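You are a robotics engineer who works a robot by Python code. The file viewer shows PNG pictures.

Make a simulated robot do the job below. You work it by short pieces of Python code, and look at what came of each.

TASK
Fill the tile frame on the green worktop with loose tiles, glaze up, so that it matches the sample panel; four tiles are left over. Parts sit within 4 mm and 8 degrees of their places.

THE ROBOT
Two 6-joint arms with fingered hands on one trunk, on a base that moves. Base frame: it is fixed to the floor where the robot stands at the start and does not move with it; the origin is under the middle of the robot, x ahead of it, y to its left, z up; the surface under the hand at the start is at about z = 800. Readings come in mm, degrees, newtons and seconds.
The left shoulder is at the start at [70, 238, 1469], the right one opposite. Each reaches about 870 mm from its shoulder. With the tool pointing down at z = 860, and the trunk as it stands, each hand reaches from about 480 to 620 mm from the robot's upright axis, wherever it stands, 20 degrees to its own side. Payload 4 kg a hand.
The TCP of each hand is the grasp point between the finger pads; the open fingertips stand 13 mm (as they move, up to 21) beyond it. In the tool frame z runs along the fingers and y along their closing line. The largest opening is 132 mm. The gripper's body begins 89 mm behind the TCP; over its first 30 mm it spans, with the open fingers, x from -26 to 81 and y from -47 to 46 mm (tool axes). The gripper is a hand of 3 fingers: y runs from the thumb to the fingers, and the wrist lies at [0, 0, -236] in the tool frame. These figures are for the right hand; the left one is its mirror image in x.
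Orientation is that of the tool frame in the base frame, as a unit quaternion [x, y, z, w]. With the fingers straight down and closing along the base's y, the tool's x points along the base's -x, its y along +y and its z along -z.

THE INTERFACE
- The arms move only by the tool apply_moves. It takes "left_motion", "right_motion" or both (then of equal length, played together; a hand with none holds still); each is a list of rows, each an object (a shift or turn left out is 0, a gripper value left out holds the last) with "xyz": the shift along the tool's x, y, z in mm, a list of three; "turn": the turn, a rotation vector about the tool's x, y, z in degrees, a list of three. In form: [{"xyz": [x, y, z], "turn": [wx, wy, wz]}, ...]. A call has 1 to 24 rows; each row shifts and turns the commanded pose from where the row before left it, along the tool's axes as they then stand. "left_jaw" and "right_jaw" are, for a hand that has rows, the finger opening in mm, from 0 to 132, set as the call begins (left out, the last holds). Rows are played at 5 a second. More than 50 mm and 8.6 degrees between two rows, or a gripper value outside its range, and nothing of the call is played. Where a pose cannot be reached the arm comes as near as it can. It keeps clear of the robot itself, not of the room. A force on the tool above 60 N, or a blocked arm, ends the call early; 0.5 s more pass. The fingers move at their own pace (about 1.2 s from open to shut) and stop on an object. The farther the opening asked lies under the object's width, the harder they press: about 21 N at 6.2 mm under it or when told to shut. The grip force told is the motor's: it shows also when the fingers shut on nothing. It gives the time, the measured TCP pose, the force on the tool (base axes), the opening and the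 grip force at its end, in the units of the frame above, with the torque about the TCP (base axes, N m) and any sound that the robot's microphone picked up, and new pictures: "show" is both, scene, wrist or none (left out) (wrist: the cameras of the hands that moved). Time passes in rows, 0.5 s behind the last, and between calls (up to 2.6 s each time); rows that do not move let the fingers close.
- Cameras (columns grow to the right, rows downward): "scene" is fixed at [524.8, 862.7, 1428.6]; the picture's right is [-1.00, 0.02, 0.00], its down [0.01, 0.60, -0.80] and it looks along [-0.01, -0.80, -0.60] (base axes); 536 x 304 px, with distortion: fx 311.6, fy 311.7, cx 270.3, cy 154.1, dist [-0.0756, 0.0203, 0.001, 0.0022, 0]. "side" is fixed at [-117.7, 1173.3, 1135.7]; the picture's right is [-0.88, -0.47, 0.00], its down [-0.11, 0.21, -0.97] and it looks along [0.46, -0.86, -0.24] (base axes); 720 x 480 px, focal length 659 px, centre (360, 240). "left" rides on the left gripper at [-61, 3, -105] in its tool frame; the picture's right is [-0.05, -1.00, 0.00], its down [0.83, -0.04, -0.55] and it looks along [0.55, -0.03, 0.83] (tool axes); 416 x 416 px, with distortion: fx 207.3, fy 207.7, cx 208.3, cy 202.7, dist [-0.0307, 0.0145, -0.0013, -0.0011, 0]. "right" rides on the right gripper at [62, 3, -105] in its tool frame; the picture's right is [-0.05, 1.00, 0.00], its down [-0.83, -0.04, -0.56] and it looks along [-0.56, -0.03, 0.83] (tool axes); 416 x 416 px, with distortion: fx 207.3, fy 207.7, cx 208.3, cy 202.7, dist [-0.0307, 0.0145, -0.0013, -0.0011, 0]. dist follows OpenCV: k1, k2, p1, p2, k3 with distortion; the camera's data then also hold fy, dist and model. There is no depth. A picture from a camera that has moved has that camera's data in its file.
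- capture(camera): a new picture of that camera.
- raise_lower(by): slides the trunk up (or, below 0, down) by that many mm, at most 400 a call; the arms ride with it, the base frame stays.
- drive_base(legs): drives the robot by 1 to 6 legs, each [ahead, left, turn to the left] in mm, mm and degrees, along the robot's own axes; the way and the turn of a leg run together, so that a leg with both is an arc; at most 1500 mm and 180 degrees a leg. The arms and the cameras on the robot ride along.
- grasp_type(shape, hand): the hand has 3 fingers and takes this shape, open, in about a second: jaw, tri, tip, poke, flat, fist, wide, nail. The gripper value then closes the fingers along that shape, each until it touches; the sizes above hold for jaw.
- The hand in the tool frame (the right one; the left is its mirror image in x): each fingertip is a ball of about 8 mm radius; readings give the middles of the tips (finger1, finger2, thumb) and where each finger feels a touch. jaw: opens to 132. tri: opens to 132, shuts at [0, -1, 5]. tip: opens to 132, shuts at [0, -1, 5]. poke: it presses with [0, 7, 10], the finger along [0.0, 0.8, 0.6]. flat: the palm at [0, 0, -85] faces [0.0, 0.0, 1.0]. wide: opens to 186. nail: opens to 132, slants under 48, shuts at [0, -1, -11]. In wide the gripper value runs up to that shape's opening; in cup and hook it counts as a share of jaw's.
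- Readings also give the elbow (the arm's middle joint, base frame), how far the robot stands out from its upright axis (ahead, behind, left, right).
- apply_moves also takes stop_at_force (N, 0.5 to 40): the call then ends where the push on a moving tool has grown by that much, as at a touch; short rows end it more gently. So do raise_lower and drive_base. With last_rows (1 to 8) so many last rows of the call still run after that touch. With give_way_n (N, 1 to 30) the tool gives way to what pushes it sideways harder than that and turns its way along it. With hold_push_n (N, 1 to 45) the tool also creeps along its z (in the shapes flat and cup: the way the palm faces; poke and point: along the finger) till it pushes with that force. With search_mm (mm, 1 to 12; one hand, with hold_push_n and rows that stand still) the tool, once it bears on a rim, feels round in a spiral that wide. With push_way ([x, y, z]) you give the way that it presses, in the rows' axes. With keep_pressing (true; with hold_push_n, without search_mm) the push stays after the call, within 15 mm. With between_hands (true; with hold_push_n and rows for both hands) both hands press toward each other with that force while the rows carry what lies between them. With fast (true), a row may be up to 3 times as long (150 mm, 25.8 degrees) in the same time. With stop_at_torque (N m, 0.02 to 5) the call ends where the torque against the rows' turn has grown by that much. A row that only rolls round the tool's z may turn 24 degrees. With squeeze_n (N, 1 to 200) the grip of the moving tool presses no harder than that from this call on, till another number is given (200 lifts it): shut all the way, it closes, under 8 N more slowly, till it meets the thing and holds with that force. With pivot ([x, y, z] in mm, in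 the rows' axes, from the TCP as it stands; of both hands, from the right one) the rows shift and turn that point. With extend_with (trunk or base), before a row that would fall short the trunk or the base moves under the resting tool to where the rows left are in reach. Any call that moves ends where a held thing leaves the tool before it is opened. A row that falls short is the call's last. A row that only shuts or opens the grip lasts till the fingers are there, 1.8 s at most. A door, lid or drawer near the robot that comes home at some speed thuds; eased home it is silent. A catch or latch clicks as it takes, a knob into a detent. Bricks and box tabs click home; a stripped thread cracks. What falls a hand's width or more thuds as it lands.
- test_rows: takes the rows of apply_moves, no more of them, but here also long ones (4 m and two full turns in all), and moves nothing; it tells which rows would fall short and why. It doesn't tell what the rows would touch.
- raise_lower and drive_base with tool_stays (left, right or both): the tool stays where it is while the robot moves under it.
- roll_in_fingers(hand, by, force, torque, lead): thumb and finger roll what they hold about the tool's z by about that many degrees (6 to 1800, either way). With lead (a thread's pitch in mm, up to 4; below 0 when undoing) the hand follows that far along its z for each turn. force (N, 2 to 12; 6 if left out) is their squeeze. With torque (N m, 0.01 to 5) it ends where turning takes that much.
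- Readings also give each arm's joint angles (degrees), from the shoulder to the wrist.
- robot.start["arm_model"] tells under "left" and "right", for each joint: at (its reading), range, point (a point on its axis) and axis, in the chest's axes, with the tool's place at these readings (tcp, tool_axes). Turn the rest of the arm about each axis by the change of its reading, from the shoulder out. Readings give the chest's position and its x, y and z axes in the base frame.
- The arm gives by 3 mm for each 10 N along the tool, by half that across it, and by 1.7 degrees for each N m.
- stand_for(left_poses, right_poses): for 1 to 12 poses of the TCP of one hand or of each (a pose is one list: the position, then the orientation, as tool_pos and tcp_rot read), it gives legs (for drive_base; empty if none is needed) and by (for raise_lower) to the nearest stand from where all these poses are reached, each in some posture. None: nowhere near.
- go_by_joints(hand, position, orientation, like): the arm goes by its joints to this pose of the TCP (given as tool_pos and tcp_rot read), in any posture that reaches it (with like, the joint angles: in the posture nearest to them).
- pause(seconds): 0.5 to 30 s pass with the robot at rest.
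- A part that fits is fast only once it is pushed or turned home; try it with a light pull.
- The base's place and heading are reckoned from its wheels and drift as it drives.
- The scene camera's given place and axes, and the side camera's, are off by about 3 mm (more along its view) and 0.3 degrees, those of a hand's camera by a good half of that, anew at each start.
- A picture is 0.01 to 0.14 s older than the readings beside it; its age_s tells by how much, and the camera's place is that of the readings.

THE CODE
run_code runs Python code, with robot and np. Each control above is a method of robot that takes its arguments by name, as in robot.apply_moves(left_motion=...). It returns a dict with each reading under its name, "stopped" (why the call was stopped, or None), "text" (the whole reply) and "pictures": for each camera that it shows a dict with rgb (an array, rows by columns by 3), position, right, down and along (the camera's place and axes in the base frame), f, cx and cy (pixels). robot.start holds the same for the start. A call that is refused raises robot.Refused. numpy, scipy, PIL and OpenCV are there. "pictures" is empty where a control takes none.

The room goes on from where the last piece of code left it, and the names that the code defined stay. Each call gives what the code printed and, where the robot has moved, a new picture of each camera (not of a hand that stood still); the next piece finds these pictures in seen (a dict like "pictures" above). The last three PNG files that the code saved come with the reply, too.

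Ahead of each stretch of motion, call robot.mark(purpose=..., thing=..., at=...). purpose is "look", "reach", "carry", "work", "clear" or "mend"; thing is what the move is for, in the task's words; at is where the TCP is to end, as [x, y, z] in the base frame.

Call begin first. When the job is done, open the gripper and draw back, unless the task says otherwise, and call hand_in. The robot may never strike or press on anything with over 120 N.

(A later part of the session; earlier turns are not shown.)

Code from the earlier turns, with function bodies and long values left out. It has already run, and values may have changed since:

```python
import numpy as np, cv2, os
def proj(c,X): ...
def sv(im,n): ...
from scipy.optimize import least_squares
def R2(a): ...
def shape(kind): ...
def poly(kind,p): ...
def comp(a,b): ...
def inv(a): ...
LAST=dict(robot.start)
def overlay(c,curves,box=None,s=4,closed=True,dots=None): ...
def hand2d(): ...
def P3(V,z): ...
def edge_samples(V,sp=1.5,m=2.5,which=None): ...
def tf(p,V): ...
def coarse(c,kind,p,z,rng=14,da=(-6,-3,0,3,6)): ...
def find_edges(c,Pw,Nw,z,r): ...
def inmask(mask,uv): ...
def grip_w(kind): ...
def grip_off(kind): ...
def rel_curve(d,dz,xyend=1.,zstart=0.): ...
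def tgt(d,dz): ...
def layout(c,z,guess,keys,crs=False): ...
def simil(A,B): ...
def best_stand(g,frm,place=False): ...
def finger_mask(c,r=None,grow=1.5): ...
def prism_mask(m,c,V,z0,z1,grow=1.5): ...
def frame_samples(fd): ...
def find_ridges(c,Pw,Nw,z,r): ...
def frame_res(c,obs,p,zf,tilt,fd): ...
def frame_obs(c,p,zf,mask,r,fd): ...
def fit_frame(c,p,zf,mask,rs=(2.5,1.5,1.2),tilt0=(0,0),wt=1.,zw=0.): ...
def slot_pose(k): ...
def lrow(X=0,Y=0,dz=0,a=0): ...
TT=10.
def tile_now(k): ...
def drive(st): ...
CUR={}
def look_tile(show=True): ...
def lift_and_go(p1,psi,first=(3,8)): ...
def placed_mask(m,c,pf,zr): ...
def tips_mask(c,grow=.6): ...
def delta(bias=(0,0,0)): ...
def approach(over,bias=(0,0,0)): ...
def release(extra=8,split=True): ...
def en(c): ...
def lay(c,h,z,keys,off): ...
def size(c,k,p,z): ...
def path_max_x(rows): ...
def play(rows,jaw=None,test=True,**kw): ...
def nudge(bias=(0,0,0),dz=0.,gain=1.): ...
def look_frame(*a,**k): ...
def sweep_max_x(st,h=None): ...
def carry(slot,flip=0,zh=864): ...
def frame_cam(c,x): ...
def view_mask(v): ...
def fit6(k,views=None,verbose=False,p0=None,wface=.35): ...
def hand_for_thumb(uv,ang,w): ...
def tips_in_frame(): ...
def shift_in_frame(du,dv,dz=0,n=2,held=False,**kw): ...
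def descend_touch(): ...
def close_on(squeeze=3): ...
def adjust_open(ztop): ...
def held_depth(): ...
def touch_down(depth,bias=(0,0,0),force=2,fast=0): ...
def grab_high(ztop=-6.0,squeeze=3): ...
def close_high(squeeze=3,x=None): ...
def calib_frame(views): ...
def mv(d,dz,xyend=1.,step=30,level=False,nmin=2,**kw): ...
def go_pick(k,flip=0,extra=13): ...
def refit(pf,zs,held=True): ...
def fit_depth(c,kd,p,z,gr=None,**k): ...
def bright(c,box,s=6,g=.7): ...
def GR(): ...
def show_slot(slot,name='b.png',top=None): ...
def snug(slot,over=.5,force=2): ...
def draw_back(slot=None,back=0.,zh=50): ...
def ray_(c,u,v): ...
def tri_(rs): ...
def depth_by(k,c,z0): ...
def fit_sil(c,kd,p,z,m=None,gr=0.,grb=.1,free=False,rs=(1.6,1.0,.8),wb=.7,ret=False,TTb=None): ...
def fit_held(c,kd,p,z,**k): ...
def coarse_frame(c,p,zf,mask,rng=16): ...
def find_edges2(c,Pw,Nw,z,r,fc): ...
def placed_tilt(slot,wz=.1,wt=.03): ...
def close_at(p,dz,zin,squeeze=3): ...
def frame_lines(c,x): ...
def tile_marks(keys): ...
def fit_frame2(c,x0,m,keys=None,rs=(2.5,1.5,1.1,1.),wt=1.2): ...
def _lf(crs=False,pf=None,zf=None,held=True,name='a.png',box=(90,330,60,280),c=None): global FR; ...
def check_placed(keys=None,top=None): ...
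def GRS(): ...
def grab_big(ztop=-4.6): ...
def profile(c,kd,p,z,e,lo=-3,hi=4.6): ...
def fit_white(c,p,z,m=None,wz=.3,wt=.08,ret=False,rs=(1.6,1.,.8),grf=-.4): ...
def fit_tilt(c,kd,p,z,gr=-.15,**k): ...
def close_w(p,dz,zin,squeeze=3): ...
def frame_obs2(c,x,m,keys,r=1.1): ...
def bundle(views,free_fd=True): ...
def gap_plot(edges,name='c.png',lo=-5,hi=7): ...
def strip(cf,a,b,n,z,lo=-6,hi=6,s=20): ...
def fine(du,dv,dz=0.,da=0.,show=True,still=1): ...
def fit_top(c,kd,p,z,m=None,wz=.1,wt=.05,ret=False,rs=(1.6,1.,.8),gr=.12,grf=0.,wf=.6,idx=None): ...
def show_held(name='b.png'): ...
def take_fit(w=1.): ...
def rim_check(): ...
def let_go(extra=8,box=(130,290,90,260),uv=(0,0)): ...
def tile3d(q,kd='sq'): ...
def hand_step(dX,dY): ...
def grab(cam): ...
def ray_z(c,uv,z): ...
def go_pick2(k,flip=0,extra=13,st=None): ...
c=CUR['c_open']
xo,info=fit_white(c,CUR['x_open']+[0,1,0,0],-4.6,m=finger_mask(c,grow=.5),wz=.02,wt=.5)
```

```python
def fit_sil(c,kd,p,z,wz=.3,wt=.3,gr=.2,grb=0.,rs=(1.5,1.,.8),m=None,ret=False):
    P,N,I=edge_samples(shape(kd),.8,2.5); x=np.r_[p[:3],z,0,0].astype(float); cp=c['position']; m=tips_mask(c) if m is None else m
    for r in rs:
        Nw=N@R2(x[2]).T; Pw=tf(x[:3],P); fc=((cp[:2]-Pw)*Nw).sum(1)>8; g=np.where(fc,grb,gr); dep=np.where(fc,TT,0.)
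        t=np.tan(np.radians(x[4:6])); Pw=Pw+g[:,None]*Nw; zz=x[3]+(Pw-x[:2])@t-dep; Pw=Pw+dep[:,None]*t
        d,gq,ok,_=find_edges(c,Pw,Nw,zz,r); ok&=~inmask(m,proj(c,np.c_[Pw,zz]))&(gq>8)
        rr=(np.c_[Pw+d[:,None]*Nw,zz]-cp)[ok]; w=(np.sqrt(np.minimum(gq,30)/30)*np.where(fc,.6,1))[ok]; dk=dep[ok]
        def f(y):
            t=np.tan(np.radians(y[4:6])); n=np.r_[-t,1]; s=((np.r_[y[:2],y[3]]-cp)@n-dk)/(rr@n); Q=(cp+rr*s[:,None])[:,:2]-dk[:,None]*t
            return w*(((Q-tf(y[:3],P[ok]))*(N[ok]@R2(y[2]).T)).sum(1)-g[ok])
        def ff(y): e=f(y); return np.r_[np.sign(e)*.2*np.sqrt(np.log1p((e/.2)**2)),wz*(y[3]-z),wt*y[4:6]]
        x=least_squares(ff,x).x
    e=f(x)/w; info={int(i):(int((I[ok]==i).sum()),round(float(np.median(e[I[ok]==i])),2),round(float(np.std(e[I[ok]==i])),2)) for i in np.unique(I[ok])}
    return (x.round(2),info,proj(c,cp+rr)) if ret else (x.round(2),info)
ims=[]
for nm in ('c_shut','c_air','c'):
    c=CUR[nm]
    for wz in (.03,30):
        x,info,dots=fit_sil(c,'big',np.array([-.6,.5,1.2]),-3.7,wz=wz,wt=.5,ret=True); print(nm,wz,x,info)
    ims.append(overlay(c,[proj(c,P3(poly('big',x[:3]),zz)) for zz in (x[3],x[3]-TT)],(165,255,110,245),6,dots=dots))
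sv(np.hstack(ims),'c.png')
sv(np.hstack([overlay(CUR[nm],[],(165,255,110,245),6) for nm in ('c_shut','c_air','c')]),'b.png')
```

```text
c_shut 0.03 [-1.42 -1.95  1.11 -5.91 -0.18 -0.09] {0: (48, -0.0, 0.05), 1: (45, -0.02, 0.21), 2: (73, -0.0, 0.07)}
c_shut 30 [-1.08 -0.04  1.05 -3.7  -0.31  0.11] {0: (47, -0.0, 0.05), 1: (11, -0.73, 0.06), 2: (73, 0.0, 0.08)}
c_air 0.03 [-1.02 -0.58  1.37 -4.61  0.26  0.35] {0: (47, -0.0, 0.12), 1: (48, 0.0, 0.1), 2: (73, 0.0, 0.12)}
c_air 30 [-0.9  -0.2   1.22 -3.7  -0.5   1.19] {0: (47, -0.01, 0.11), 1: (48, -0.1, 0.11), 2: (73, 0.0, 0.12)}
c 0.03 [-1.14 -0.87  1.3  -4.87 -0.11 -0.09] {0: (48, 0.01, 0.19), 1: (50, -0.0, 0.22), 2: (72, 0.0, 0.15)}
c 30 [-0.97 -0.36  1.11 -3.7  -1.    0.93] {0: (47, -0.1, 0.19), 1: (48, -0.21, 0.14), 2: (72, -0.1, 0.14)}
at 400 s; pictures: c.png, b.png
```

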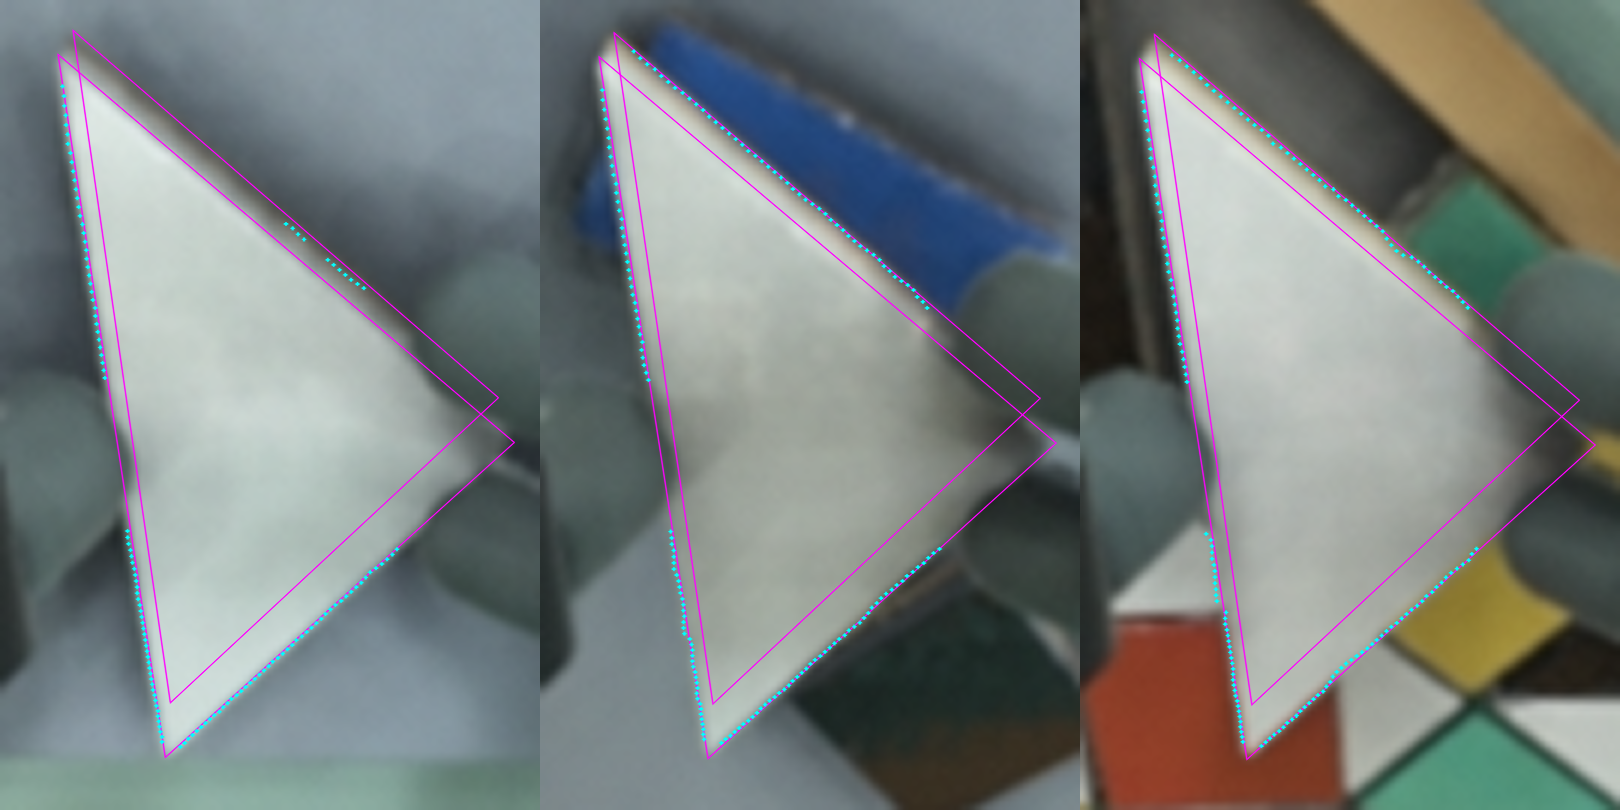

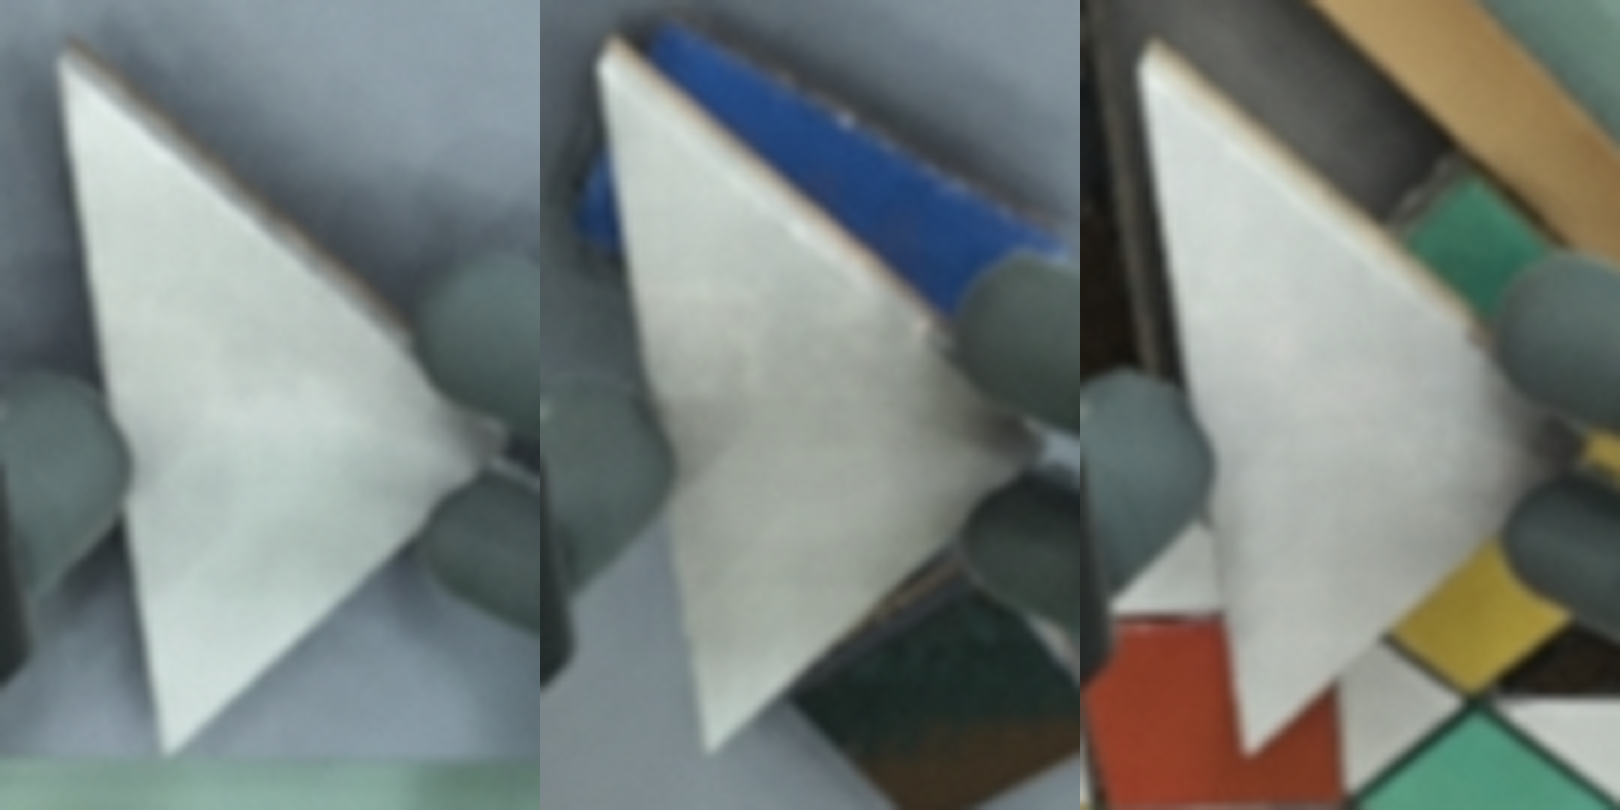

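```python
def _sh_big(name='b.png'):
    kd='big'; c=CUR['c']; x,info,dots=fit_sil(c,kd,CUR['inh'],CUR['zin'],wz=3,wt=.6,grb=-.2,ret=True)
    p=x[:3].copy(); CUR['inh_fit']=p; print('held',x,info)
    if 'goal' in CUR and 'x' in CUR: print('foot off goal',(comp(inv(CUR['x'][:3]),p)-CUR['goal']).round(2))
    cur=[proj(c,P3(poly(kd,CUR['inh']),zz)) for zz in (CUR['zin'],CUR['zin']-TT)]; b=(160,260,100,250)
    sv(np.hstack([overlay(c,[],b,6),overlay(c,cur,b,6,dots=dots)]),name)
CUR['inh']=np.array([-0.95,0.1,1.15]); CUR['zin']=-3.6
approach(9.8); rim_check()
```

```text
t 401.1 p [ 400.5 -374.2  839.3] psi 35.90 zaxis [ 0.05 -0.15] F [-0.6, -0.3, -0.2] w 26.4 gf 2.6 base [0.0, 39.8, 6.8] cz 1384.3
frame [-13.64 -84.96 -44.   -24.71   0.17  -0.12] [(10, 0.23), (81, 0.1), (266, 0.2)] rib z 814.6
held [-1.7  -0.02  1.09] {'grow': np.float64(-0.07), 'n': 82, 'edge': {0: -0.0, 1: -0.04, 2: 0.01}, 'rms': 0.1} was [-0.95  0.1   1.15] | off goal [0.67 0.18 0.15] bottom over ribs 11.1
held [-1.46  0.16  0.96 -3.62  0.41  1.03] {0: (48, -0.0, 0.12), 1: (50, -0.0, 0.07), 2: (78, 0.0, 0.13)}
foot off goal [ 0.26 -0.13 -0.04]
[[ -4.   -3.7  -3.4  -3.1  -2.8  -2.5  -2.2  -1.9  -1.6  -1.3  -1.   -0.7  -0.4  -0.1   0.2   0.5   0.8   1.1   1.4   1.7   2.    2.3   2.6   2.9   3.2   3.5   3.8   4.1   4.4   4.7   5.    5.3   5.6   5.9]
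 [147.4 146.4 146.  145.6 144.9 143.8 143.  142.5 141.7 140.1 136.5 129.4 117.5 100.9  81.6  63.3  49.9  43.2  41.1  40.9  42.8  49.9  64.3  84.8 106.9 126.7 143.6 158.4 170.9 180.4 186.6 190.8 195.1 201. ]
 [123.7 122.8 122.3 122.  121.5 120.6 120.1 119.8 119.4 118.4 115.8 110.4 100.9  87.   70.7  55.4  44.7  40.   39.   39.1  40.5  46.3  59.2  78.2  99.  118.  134.9 150.5 164.5 175.9 184.  189.9 196.  203.4]
 [ 83.   82.6  82.6  82.5  82.2  81.7  81.6  81.8  82.3  82.4  81.6  78.8  72.8  63.3  51.8  41.2  34.5  32.8  33.5  33.9  34.3  38.2  48.6  64.6  82.6  99.7 115.4 130.8 145.5 158.1 167.4 174.8 182.6 191.8]]
rim edge at 0.10; tile foot predicted at 3.21, model gap 1.18
at 401 s; pictures: scene, right, side, a.png, b.png
```

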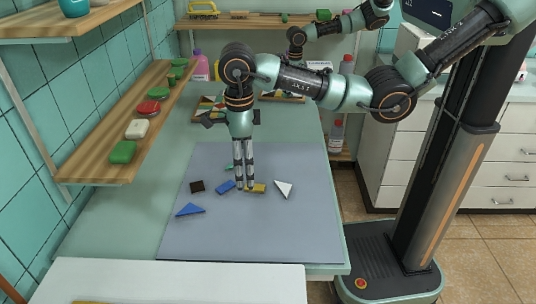

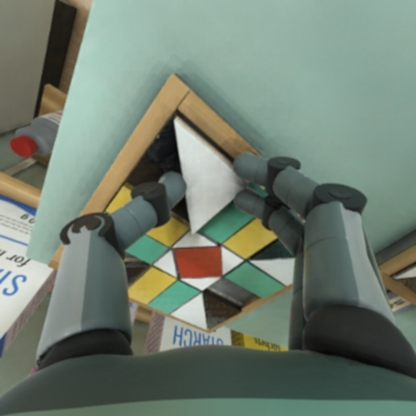

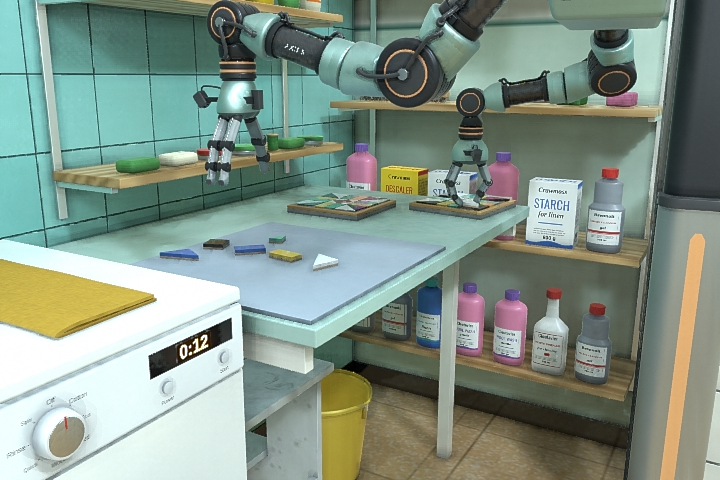

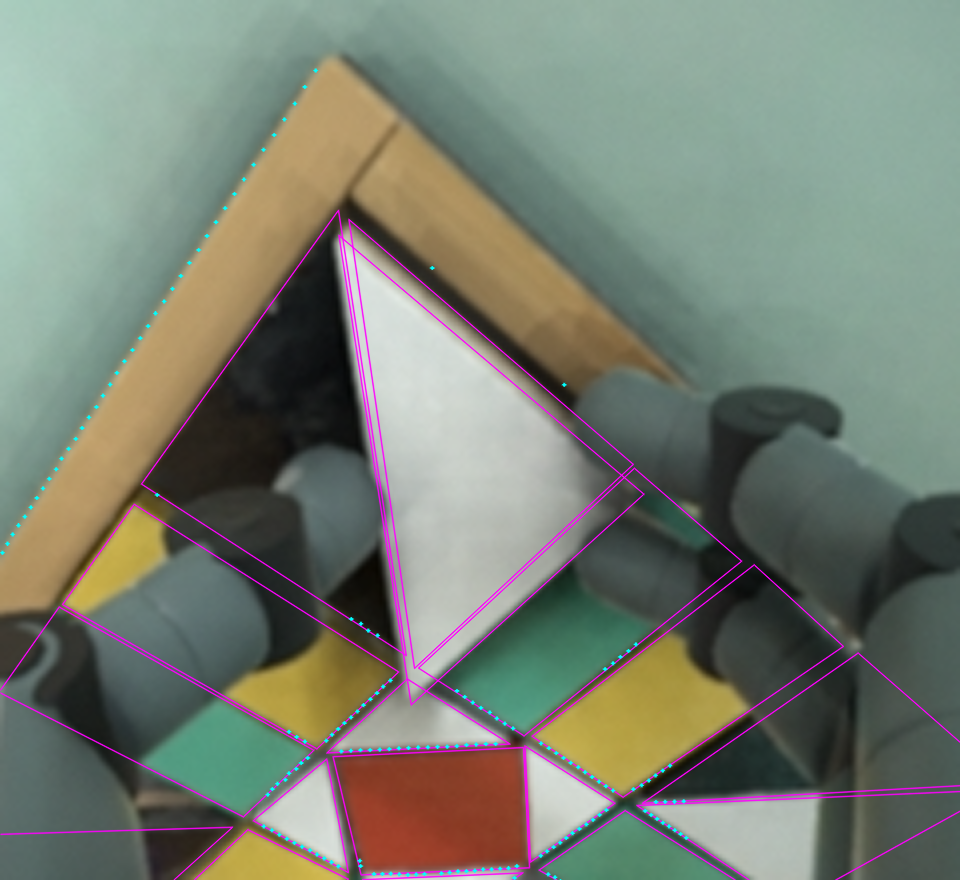

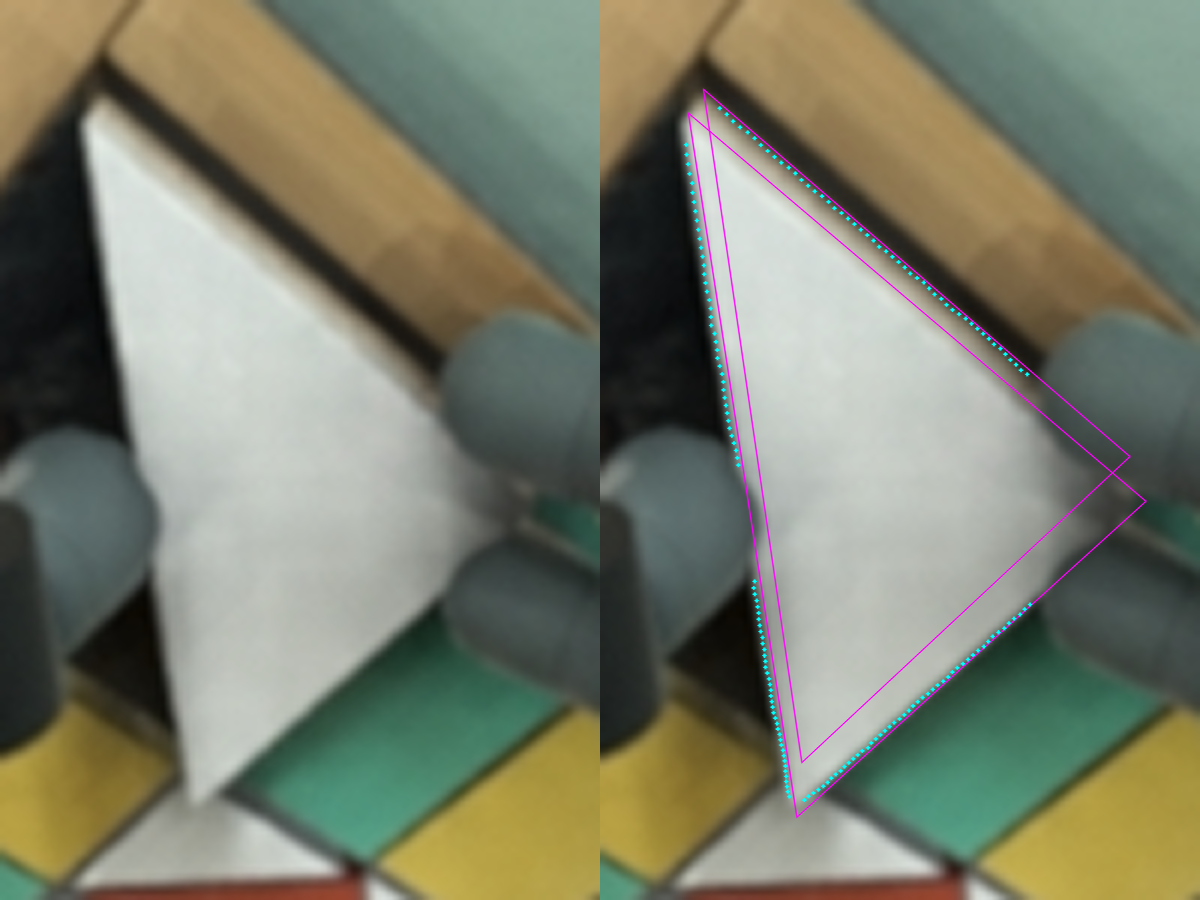

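```python
CUR['inh']=np.array([-1.5,0.12,1.0])
fine(-0.2,0.1,-2.2,0); rim_check()
```

```text
t 401.5 p [ 399.3 -373.3  838.9] psi 35.90 zaxis [ 0.05 -0.15] F [0.1, -0.6, -0.2] w 26.3 gf 2.6 base [0.0, 39.8, 6.8] cz 1384.3
frame [-13.34 -85.67 -43.98 -22.4    0.16  -0.15] [(8, 0.15), (93, 0.11), (259, 0.19)] rib z 816.5
held [-1.65  0.    1.03] {'grow': np.float64(-0.06), 'n': 92, 'edge': {0: 0.01, 1: -0.0, 2: -0.0}, 'rms': 0.1} was [-1.5   0.12  1.  ] | off goal [-0.42  0.14 -0.02] bottom over ribs 8.8
asked [-0.2  0.1 -2.2  0. ] got [-0.67  0.32 -2.31 -0.03] joints [ 0.  -0.4  0.  -0.3 -0.3  0.2 -0.1]
held [-1.43  0.16  0.92 -3.63  0.33  0.98] {0: (48, -0.01, 0.1), 1: (49, 0.0, 0.08), 2: (78, -0.0, 0.12)}
foot off goal [-0.39  0.21 -0.1 ]
[[ -4.   -3.7  -3.4  -3.1  -2.8  -2.5  -2.2  -1.9  -1.6  -1.3  -1.   -0.7  -0.4  -0.1   0.2   0.5   0.8   1.1   1.4   1.7   2.    2.3   2.6   2.9   3.2   3.5   3.8   4.1   4.4   4.7   5.    5.3   5.6   5.9]
 [151.2 150.6 150.  149.2 148.3 147.5 146.6 145.8 144.7 142.6 138.6 131.6 120.5 104.5  84.9  65.3  50.3  43.8  48.3  62.9  83.9 106.7 127.4 145.1 160.4 173.1 182.2 188.2 192.6 197.8 205.3 213.8 220.5 223.4]
 [126.7 126.2 125.7 125.  124.3 123.6 123.  122.3 121.5 119.9 116.9 111.5 102.6  89.2  72.6  56.   43.3  38.3  43.1  57.   76.7  98.2 118.3 136.3 152.6 166.6 177.5 185.5 191.8 198.9 208.2 218.3 226.3 230.4]
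 [ 85.5  85.5  85.3  84.8  84.3  84.   83.8  83.6  83.5  83.2  81.9  79.1  73.6  64.6  52.5  40.2  30.9  27.7  32.6  45.1  62.6  81.7  99.7 116.7 132.8 147.4 159.4 168.8 176.7 185.4 196.3 208.  217.4 222.7]]
rim edge at 0.20; tile foot predicted at 2.31, model gap 0.84
at 402 s; pictures: scene, side, a.png, b.png
```

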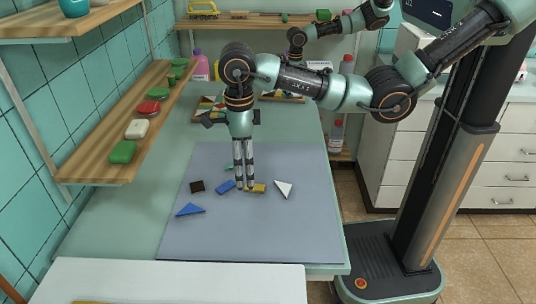

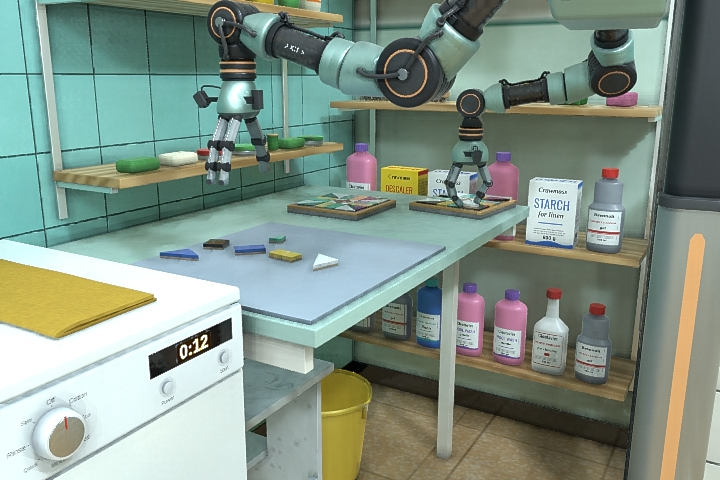

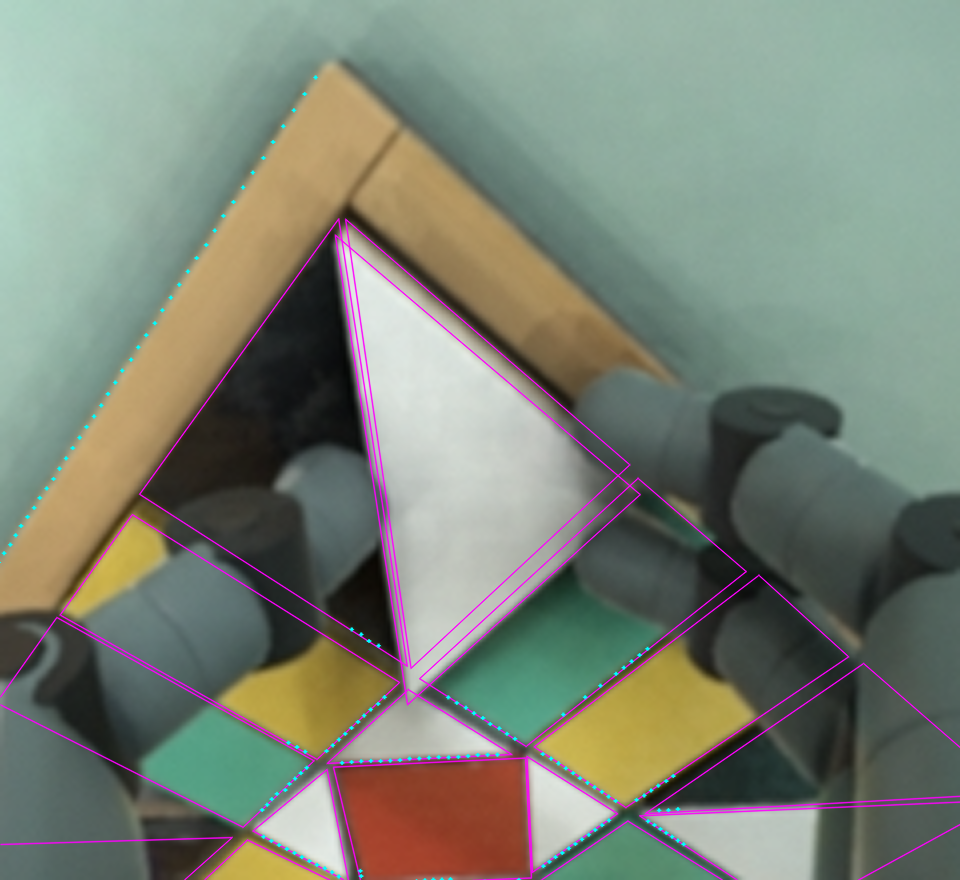

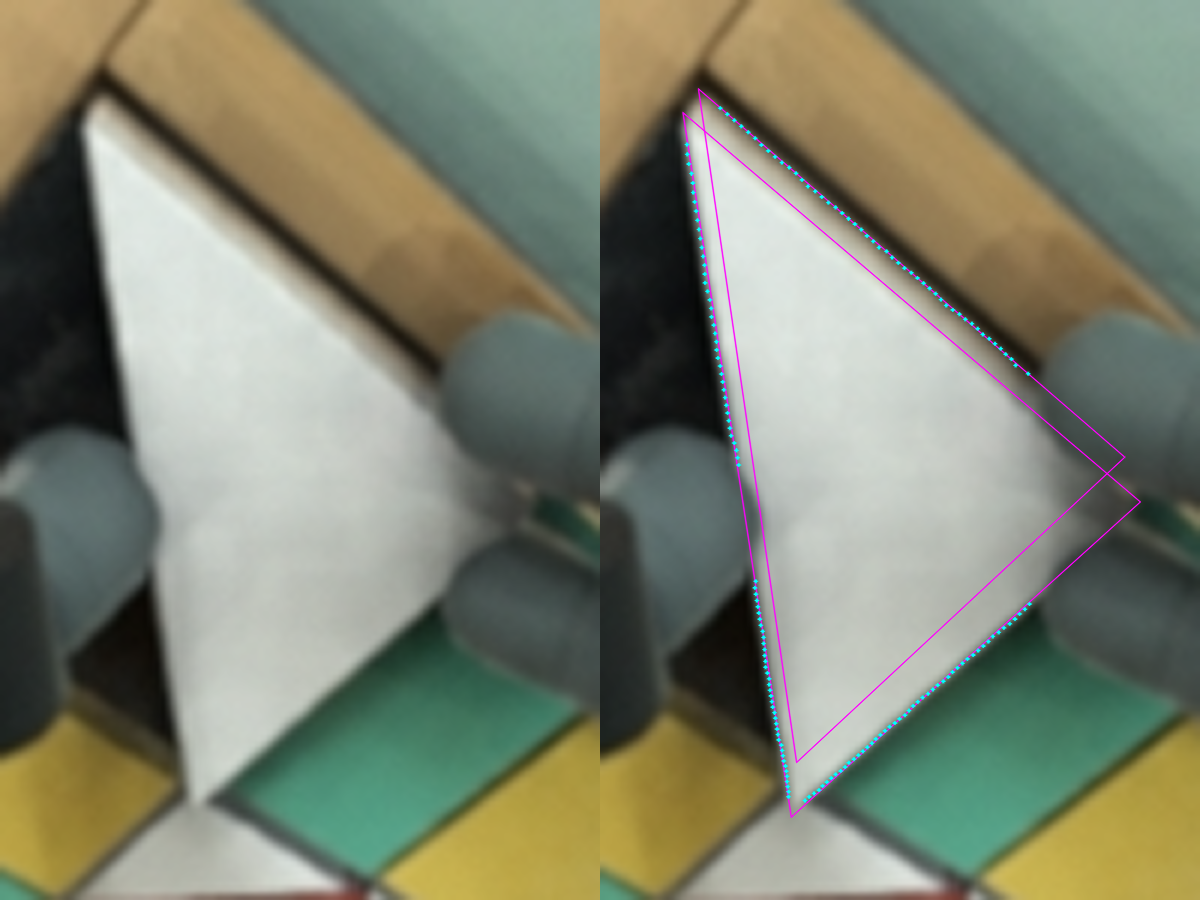

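```python
let_go(8)
```

```text
t 402.5 p [ 399.  -373.4  838.9] psi 35.90 zaxis [ 0.05 -0.15] F [-0.1, 0.0, 0.9] w 31.8 gf 0.0 base [0.0, 39.8, 6.8] cz 1384.3
[None, None, [3.7, -30.0, 15.0]] []
frame [-13.07 -85.79 -43.98 -22.52   0.17  -0.14] [(8, 0.15), (87, 0.09), (268, 0.18)] rib z 816.4
hand moved [-0.3  -0.1   0.01] before [-51.04  69.96  44.98]
W1 [-51.25  70.37  45.92] off [-0.62  0.55  0.92] {'grow': np.float64(0.02), 'n': 109, 'edge': {0: -0.0, 1: 0.0, 2: 0.01}, 'rms': 0.01}
at 403 s; pictures: scene, right, side, a.png, b.png
```

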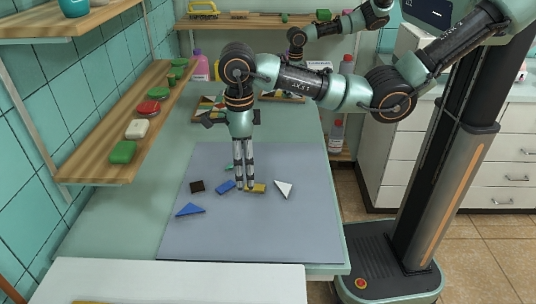

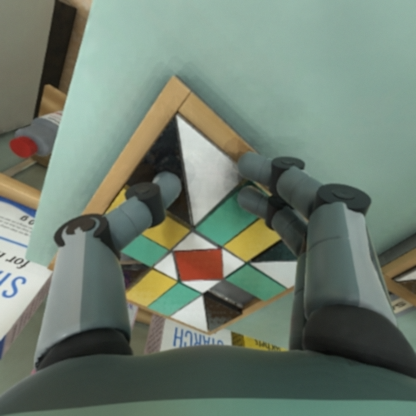

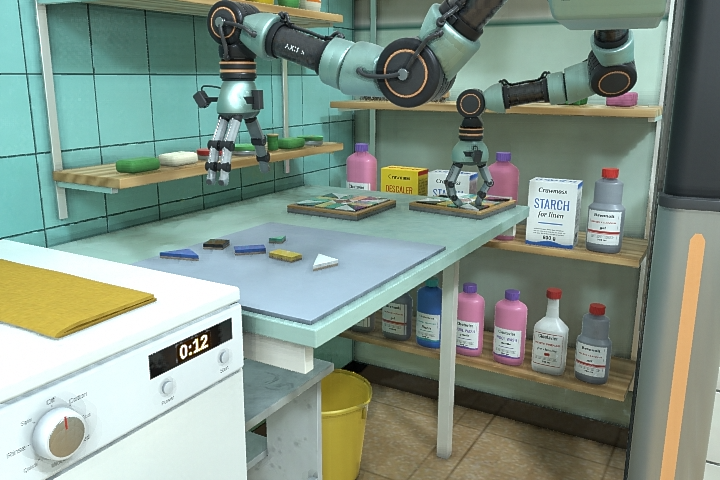

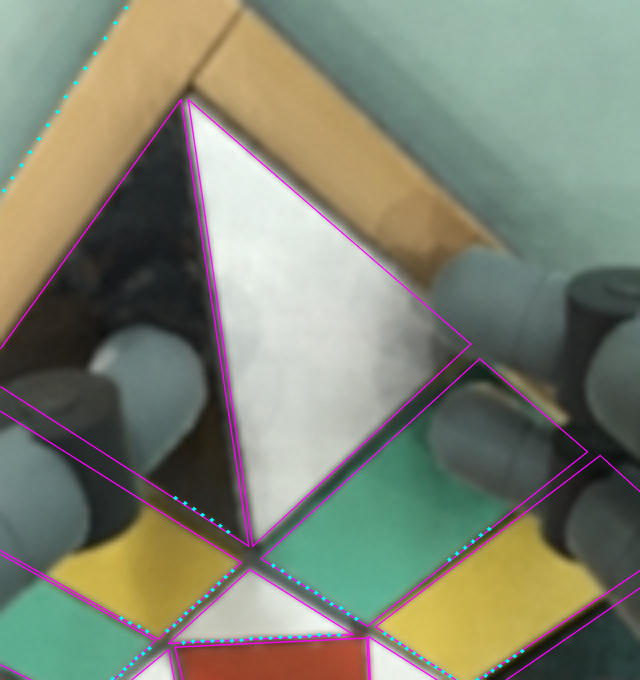

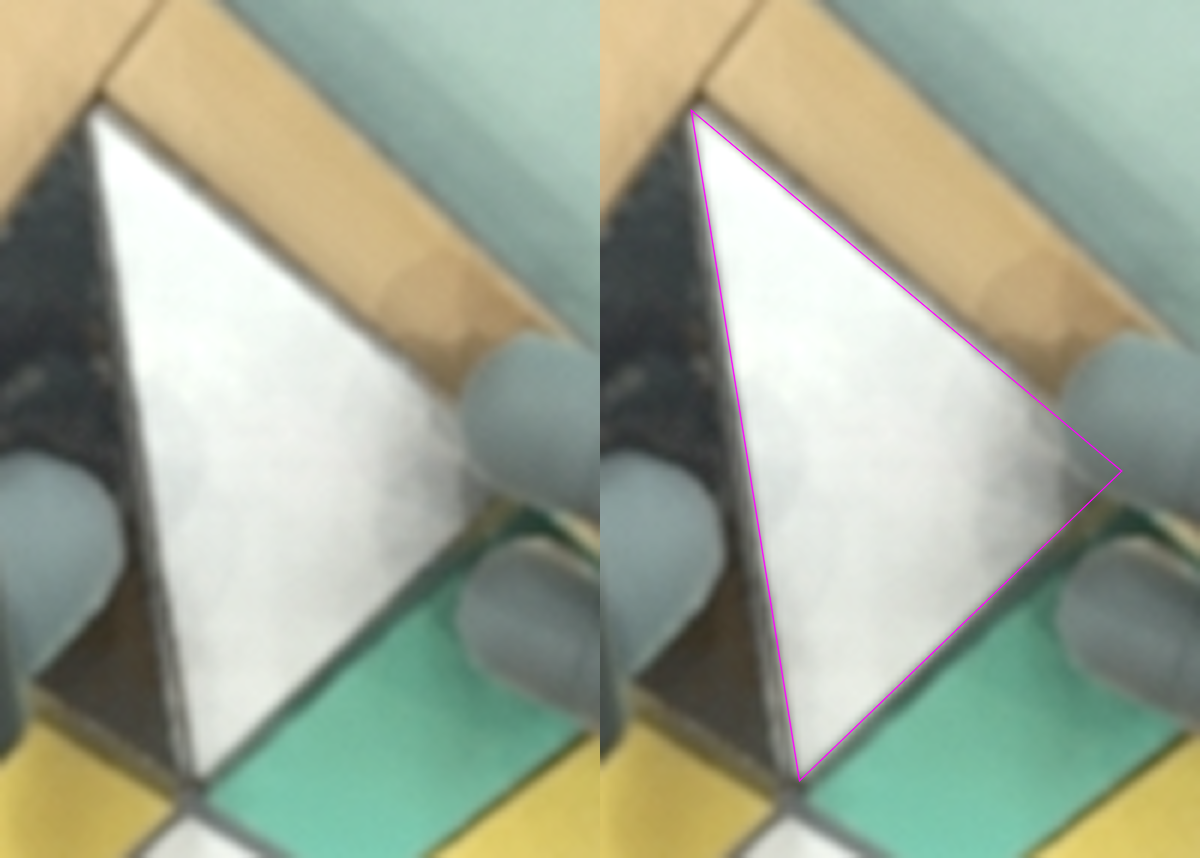

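```python
draw_back(); fit6('Y1'); fit6('K1')
```

```text
t 403.7 p [ 407.2 -383.7  864.9] psi 35.90 zaxis [ 0.05 -0.15] F [-1.0, -0.2, -0.9] w 33.6 gf 0.0 base [0.0, 39.8, 6.8] cz 1384.2
frame [-13.8  -73.8  -44.08 -48.62   0.17  -0.15] [(8, 0.17), (133, 0.12), (322, 0.17)] rib z 816.3
W1 [-51.33  70.15  45.9 ] off [-0.7   0.33  0.9 ] {'grow': np.float64(0.08), 'n': 120, 'edge': {0: -0.0, 1: -0.0, 2: 0.0}, 'rms': 0.01}
W1 pose [-51.37  69.83  46.38] dz -2.0 tilt [5.3 1.2] grow 0.10 corners [(-32, 33, -0.9), (-33, 89, 0.1), (-89, 88, -5.1)] views 2
Y1 pose [14.28 60.24 -0.94] dz -0.2 tilt [ 0.1 -0.4] grow 0.07 corners [(0, 32, 0.0), (28, 32, 0.0), (29, 88, -0.3), (1, 89, -0.4)] views 7
K1 pose [ -70.57   50.04 -135.45] dz -0.4 tilt [0.9 1. ] grow -0.06 corners [(-89, 88, -0.0), (-89, 31, -1.0), (-33, 31, -0.1)] views 33
at 404 s; pictures: scene, right, side, a.png, b.png
```

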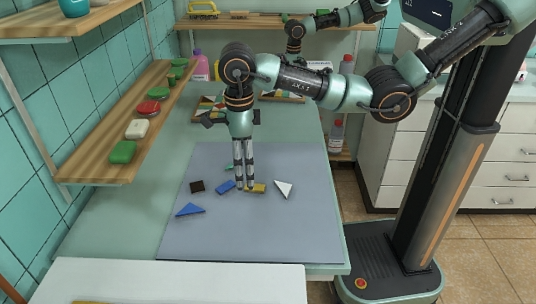

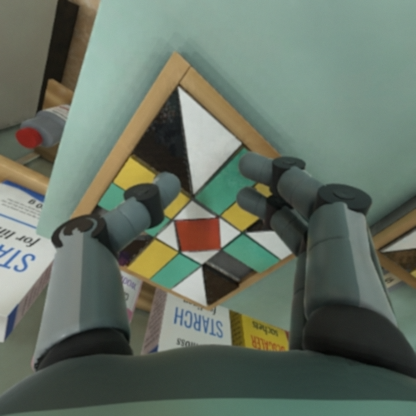

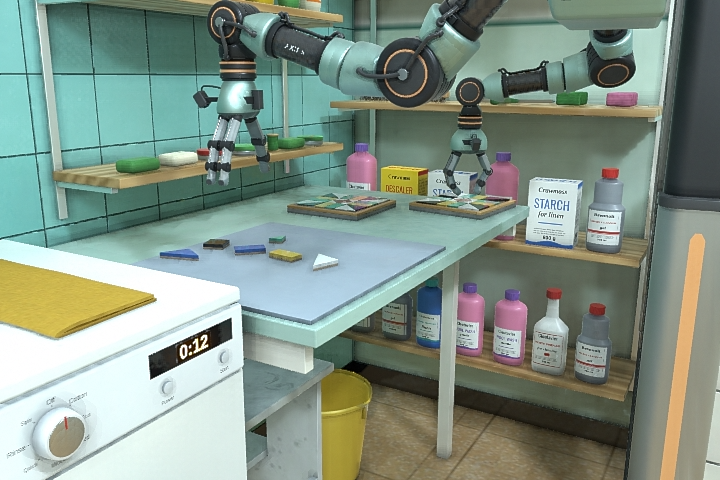

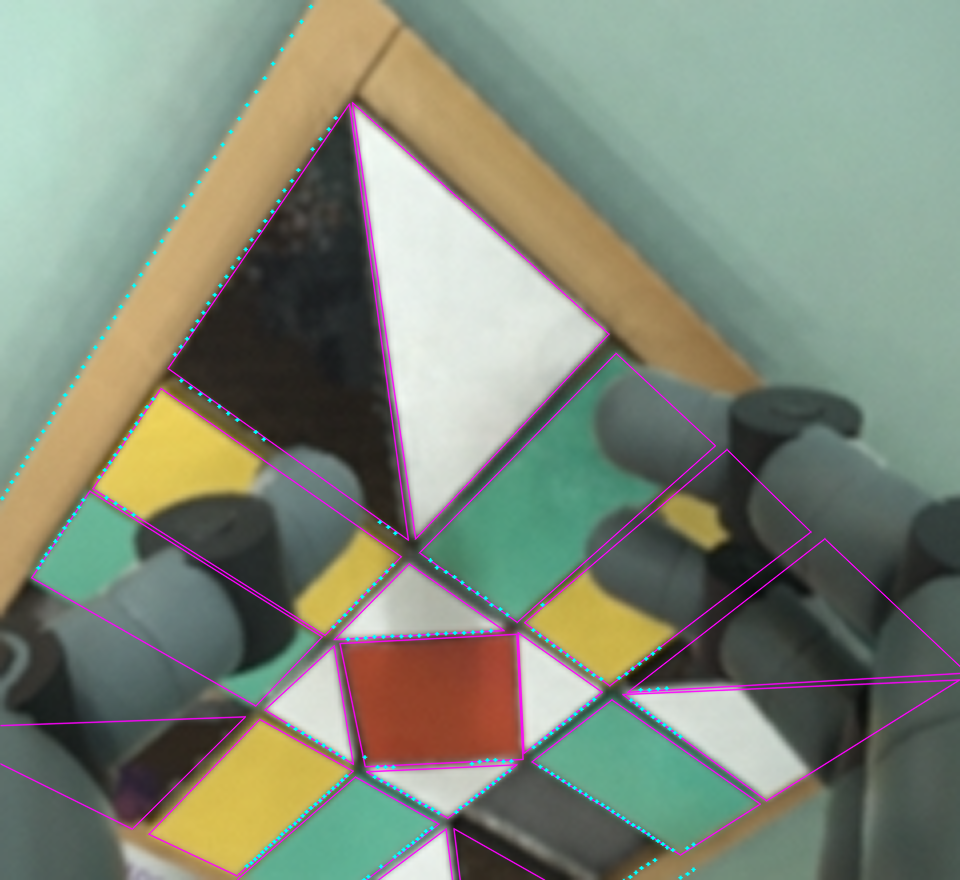

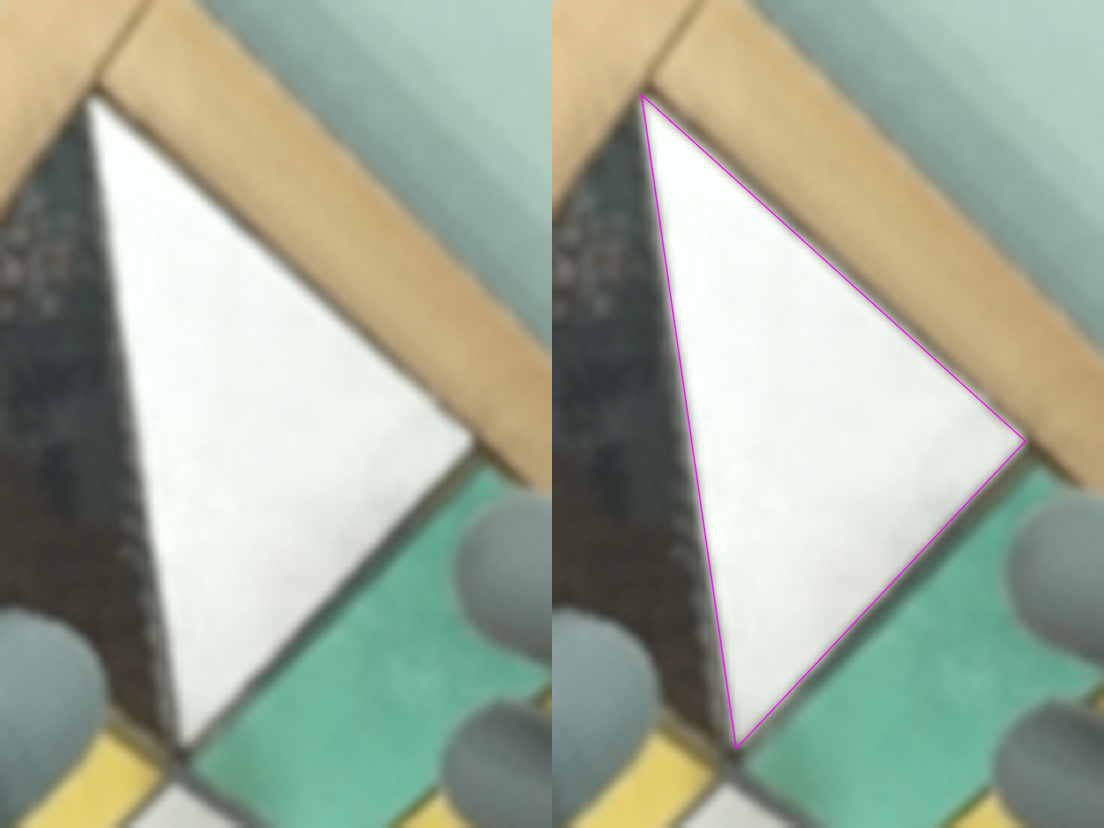

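```python
go_pick2('y2',0)
```

```text
stand [  2.3 100.   34. ] grip [541.6 197.2  81.3]
[ 536.4 -128.    54.2] 591.4319194511056 620.106599184506
t 406.3 p [ 539.1 -126.4  864.7] psi 54.00 zaxis [ 0.22 -0.07] F [0.3, 0.4, 0.0] w 39.7 gf 0.0 base [0.0, 39.8, 6.8] cz 1386.2
t 408.3 p [553.9 197.  861.3] psi 80.94 zaxis [-0.11  0.01] F [-0.7, -1.1, 0.4] w 39.7 gf 0.1 base [1.2, 103.6, 34.0] cz 1385.0
None
hover miss [ 0.4  1.6 -2.7]
tile [ 3.33  7.91 -0.22] expected [-1.8 12.2  0.4] {'grow': np.float64(0.08), 'n': 102, 'edge': {0: 0.1, 1: -0.1, 2: 0.11, 3: -0.0}, 'rms': 0.11}
at 408 s; pictures: scene, right, left, side, a.png
```

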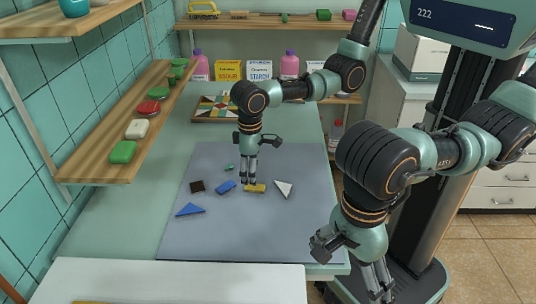

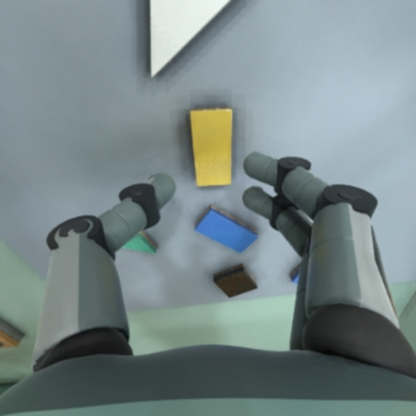

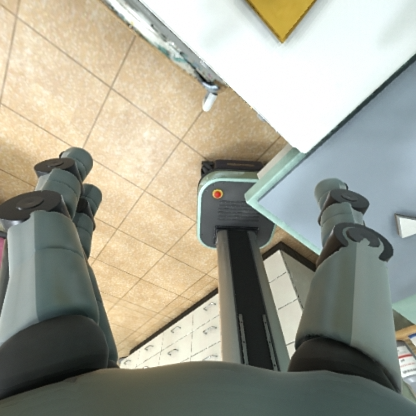

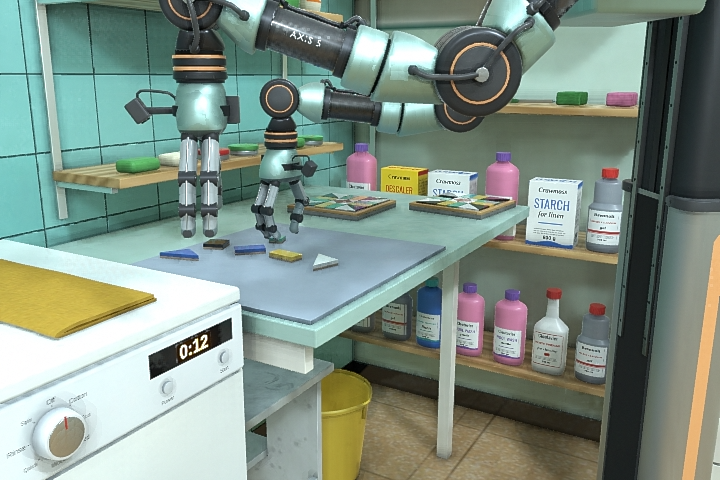

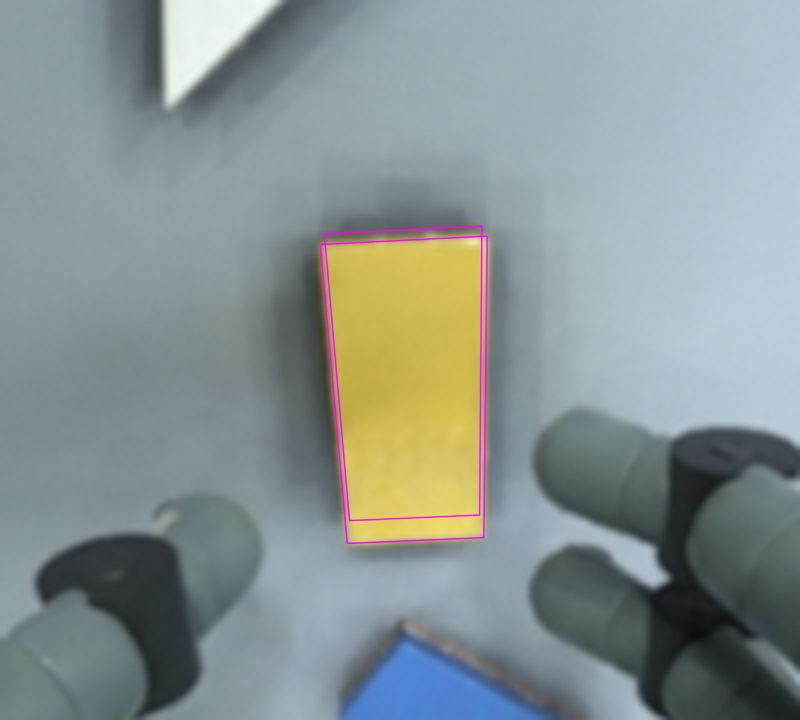

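```python
grab_high(-3.7); print(LAST.get('right_touch'),LAST['right_fingertips'])
xo,info=fit_top(CUR['c_open'],'rect',CUR['x_open'],CUR['x_open'][3],m=finger_mask(CUR['c_open'],grow=.5),wz=.02,wt=.5,gr=.25); print(xo,info)
```

```text
hover depth -41.9 -42.0
t 409.6 p [543.7 201.9 824.4] psi 80.94 zaxis [-0.12 -0.11] F [-0.1, 0.1, 0.5] w 39.7 gf 0.0 base [1.2, 103.7, 34.0] cz 1384.4
open [-1.82 -1.69  0.06 -3.72] {0: (24, 0.0), 1: (53, 0.0), 2: (24, 0.05), 3: (53, -0.0)}
None [[11.9, 28.0, 4.9], [-11.5, 29.0, 5.5], [0.2, -29.2, 4.1]]
[-1.86 -2.1   0.08 -4.84  0.02 -0.87] {0: (30, 0.0, 0.09), 1: (66, 0.01, 0.1), 2: (30, 0.1, 0.19), 3: (66, 0.01, 0.1)}
at 410 s; pictures: scene, right, side, c.png
```

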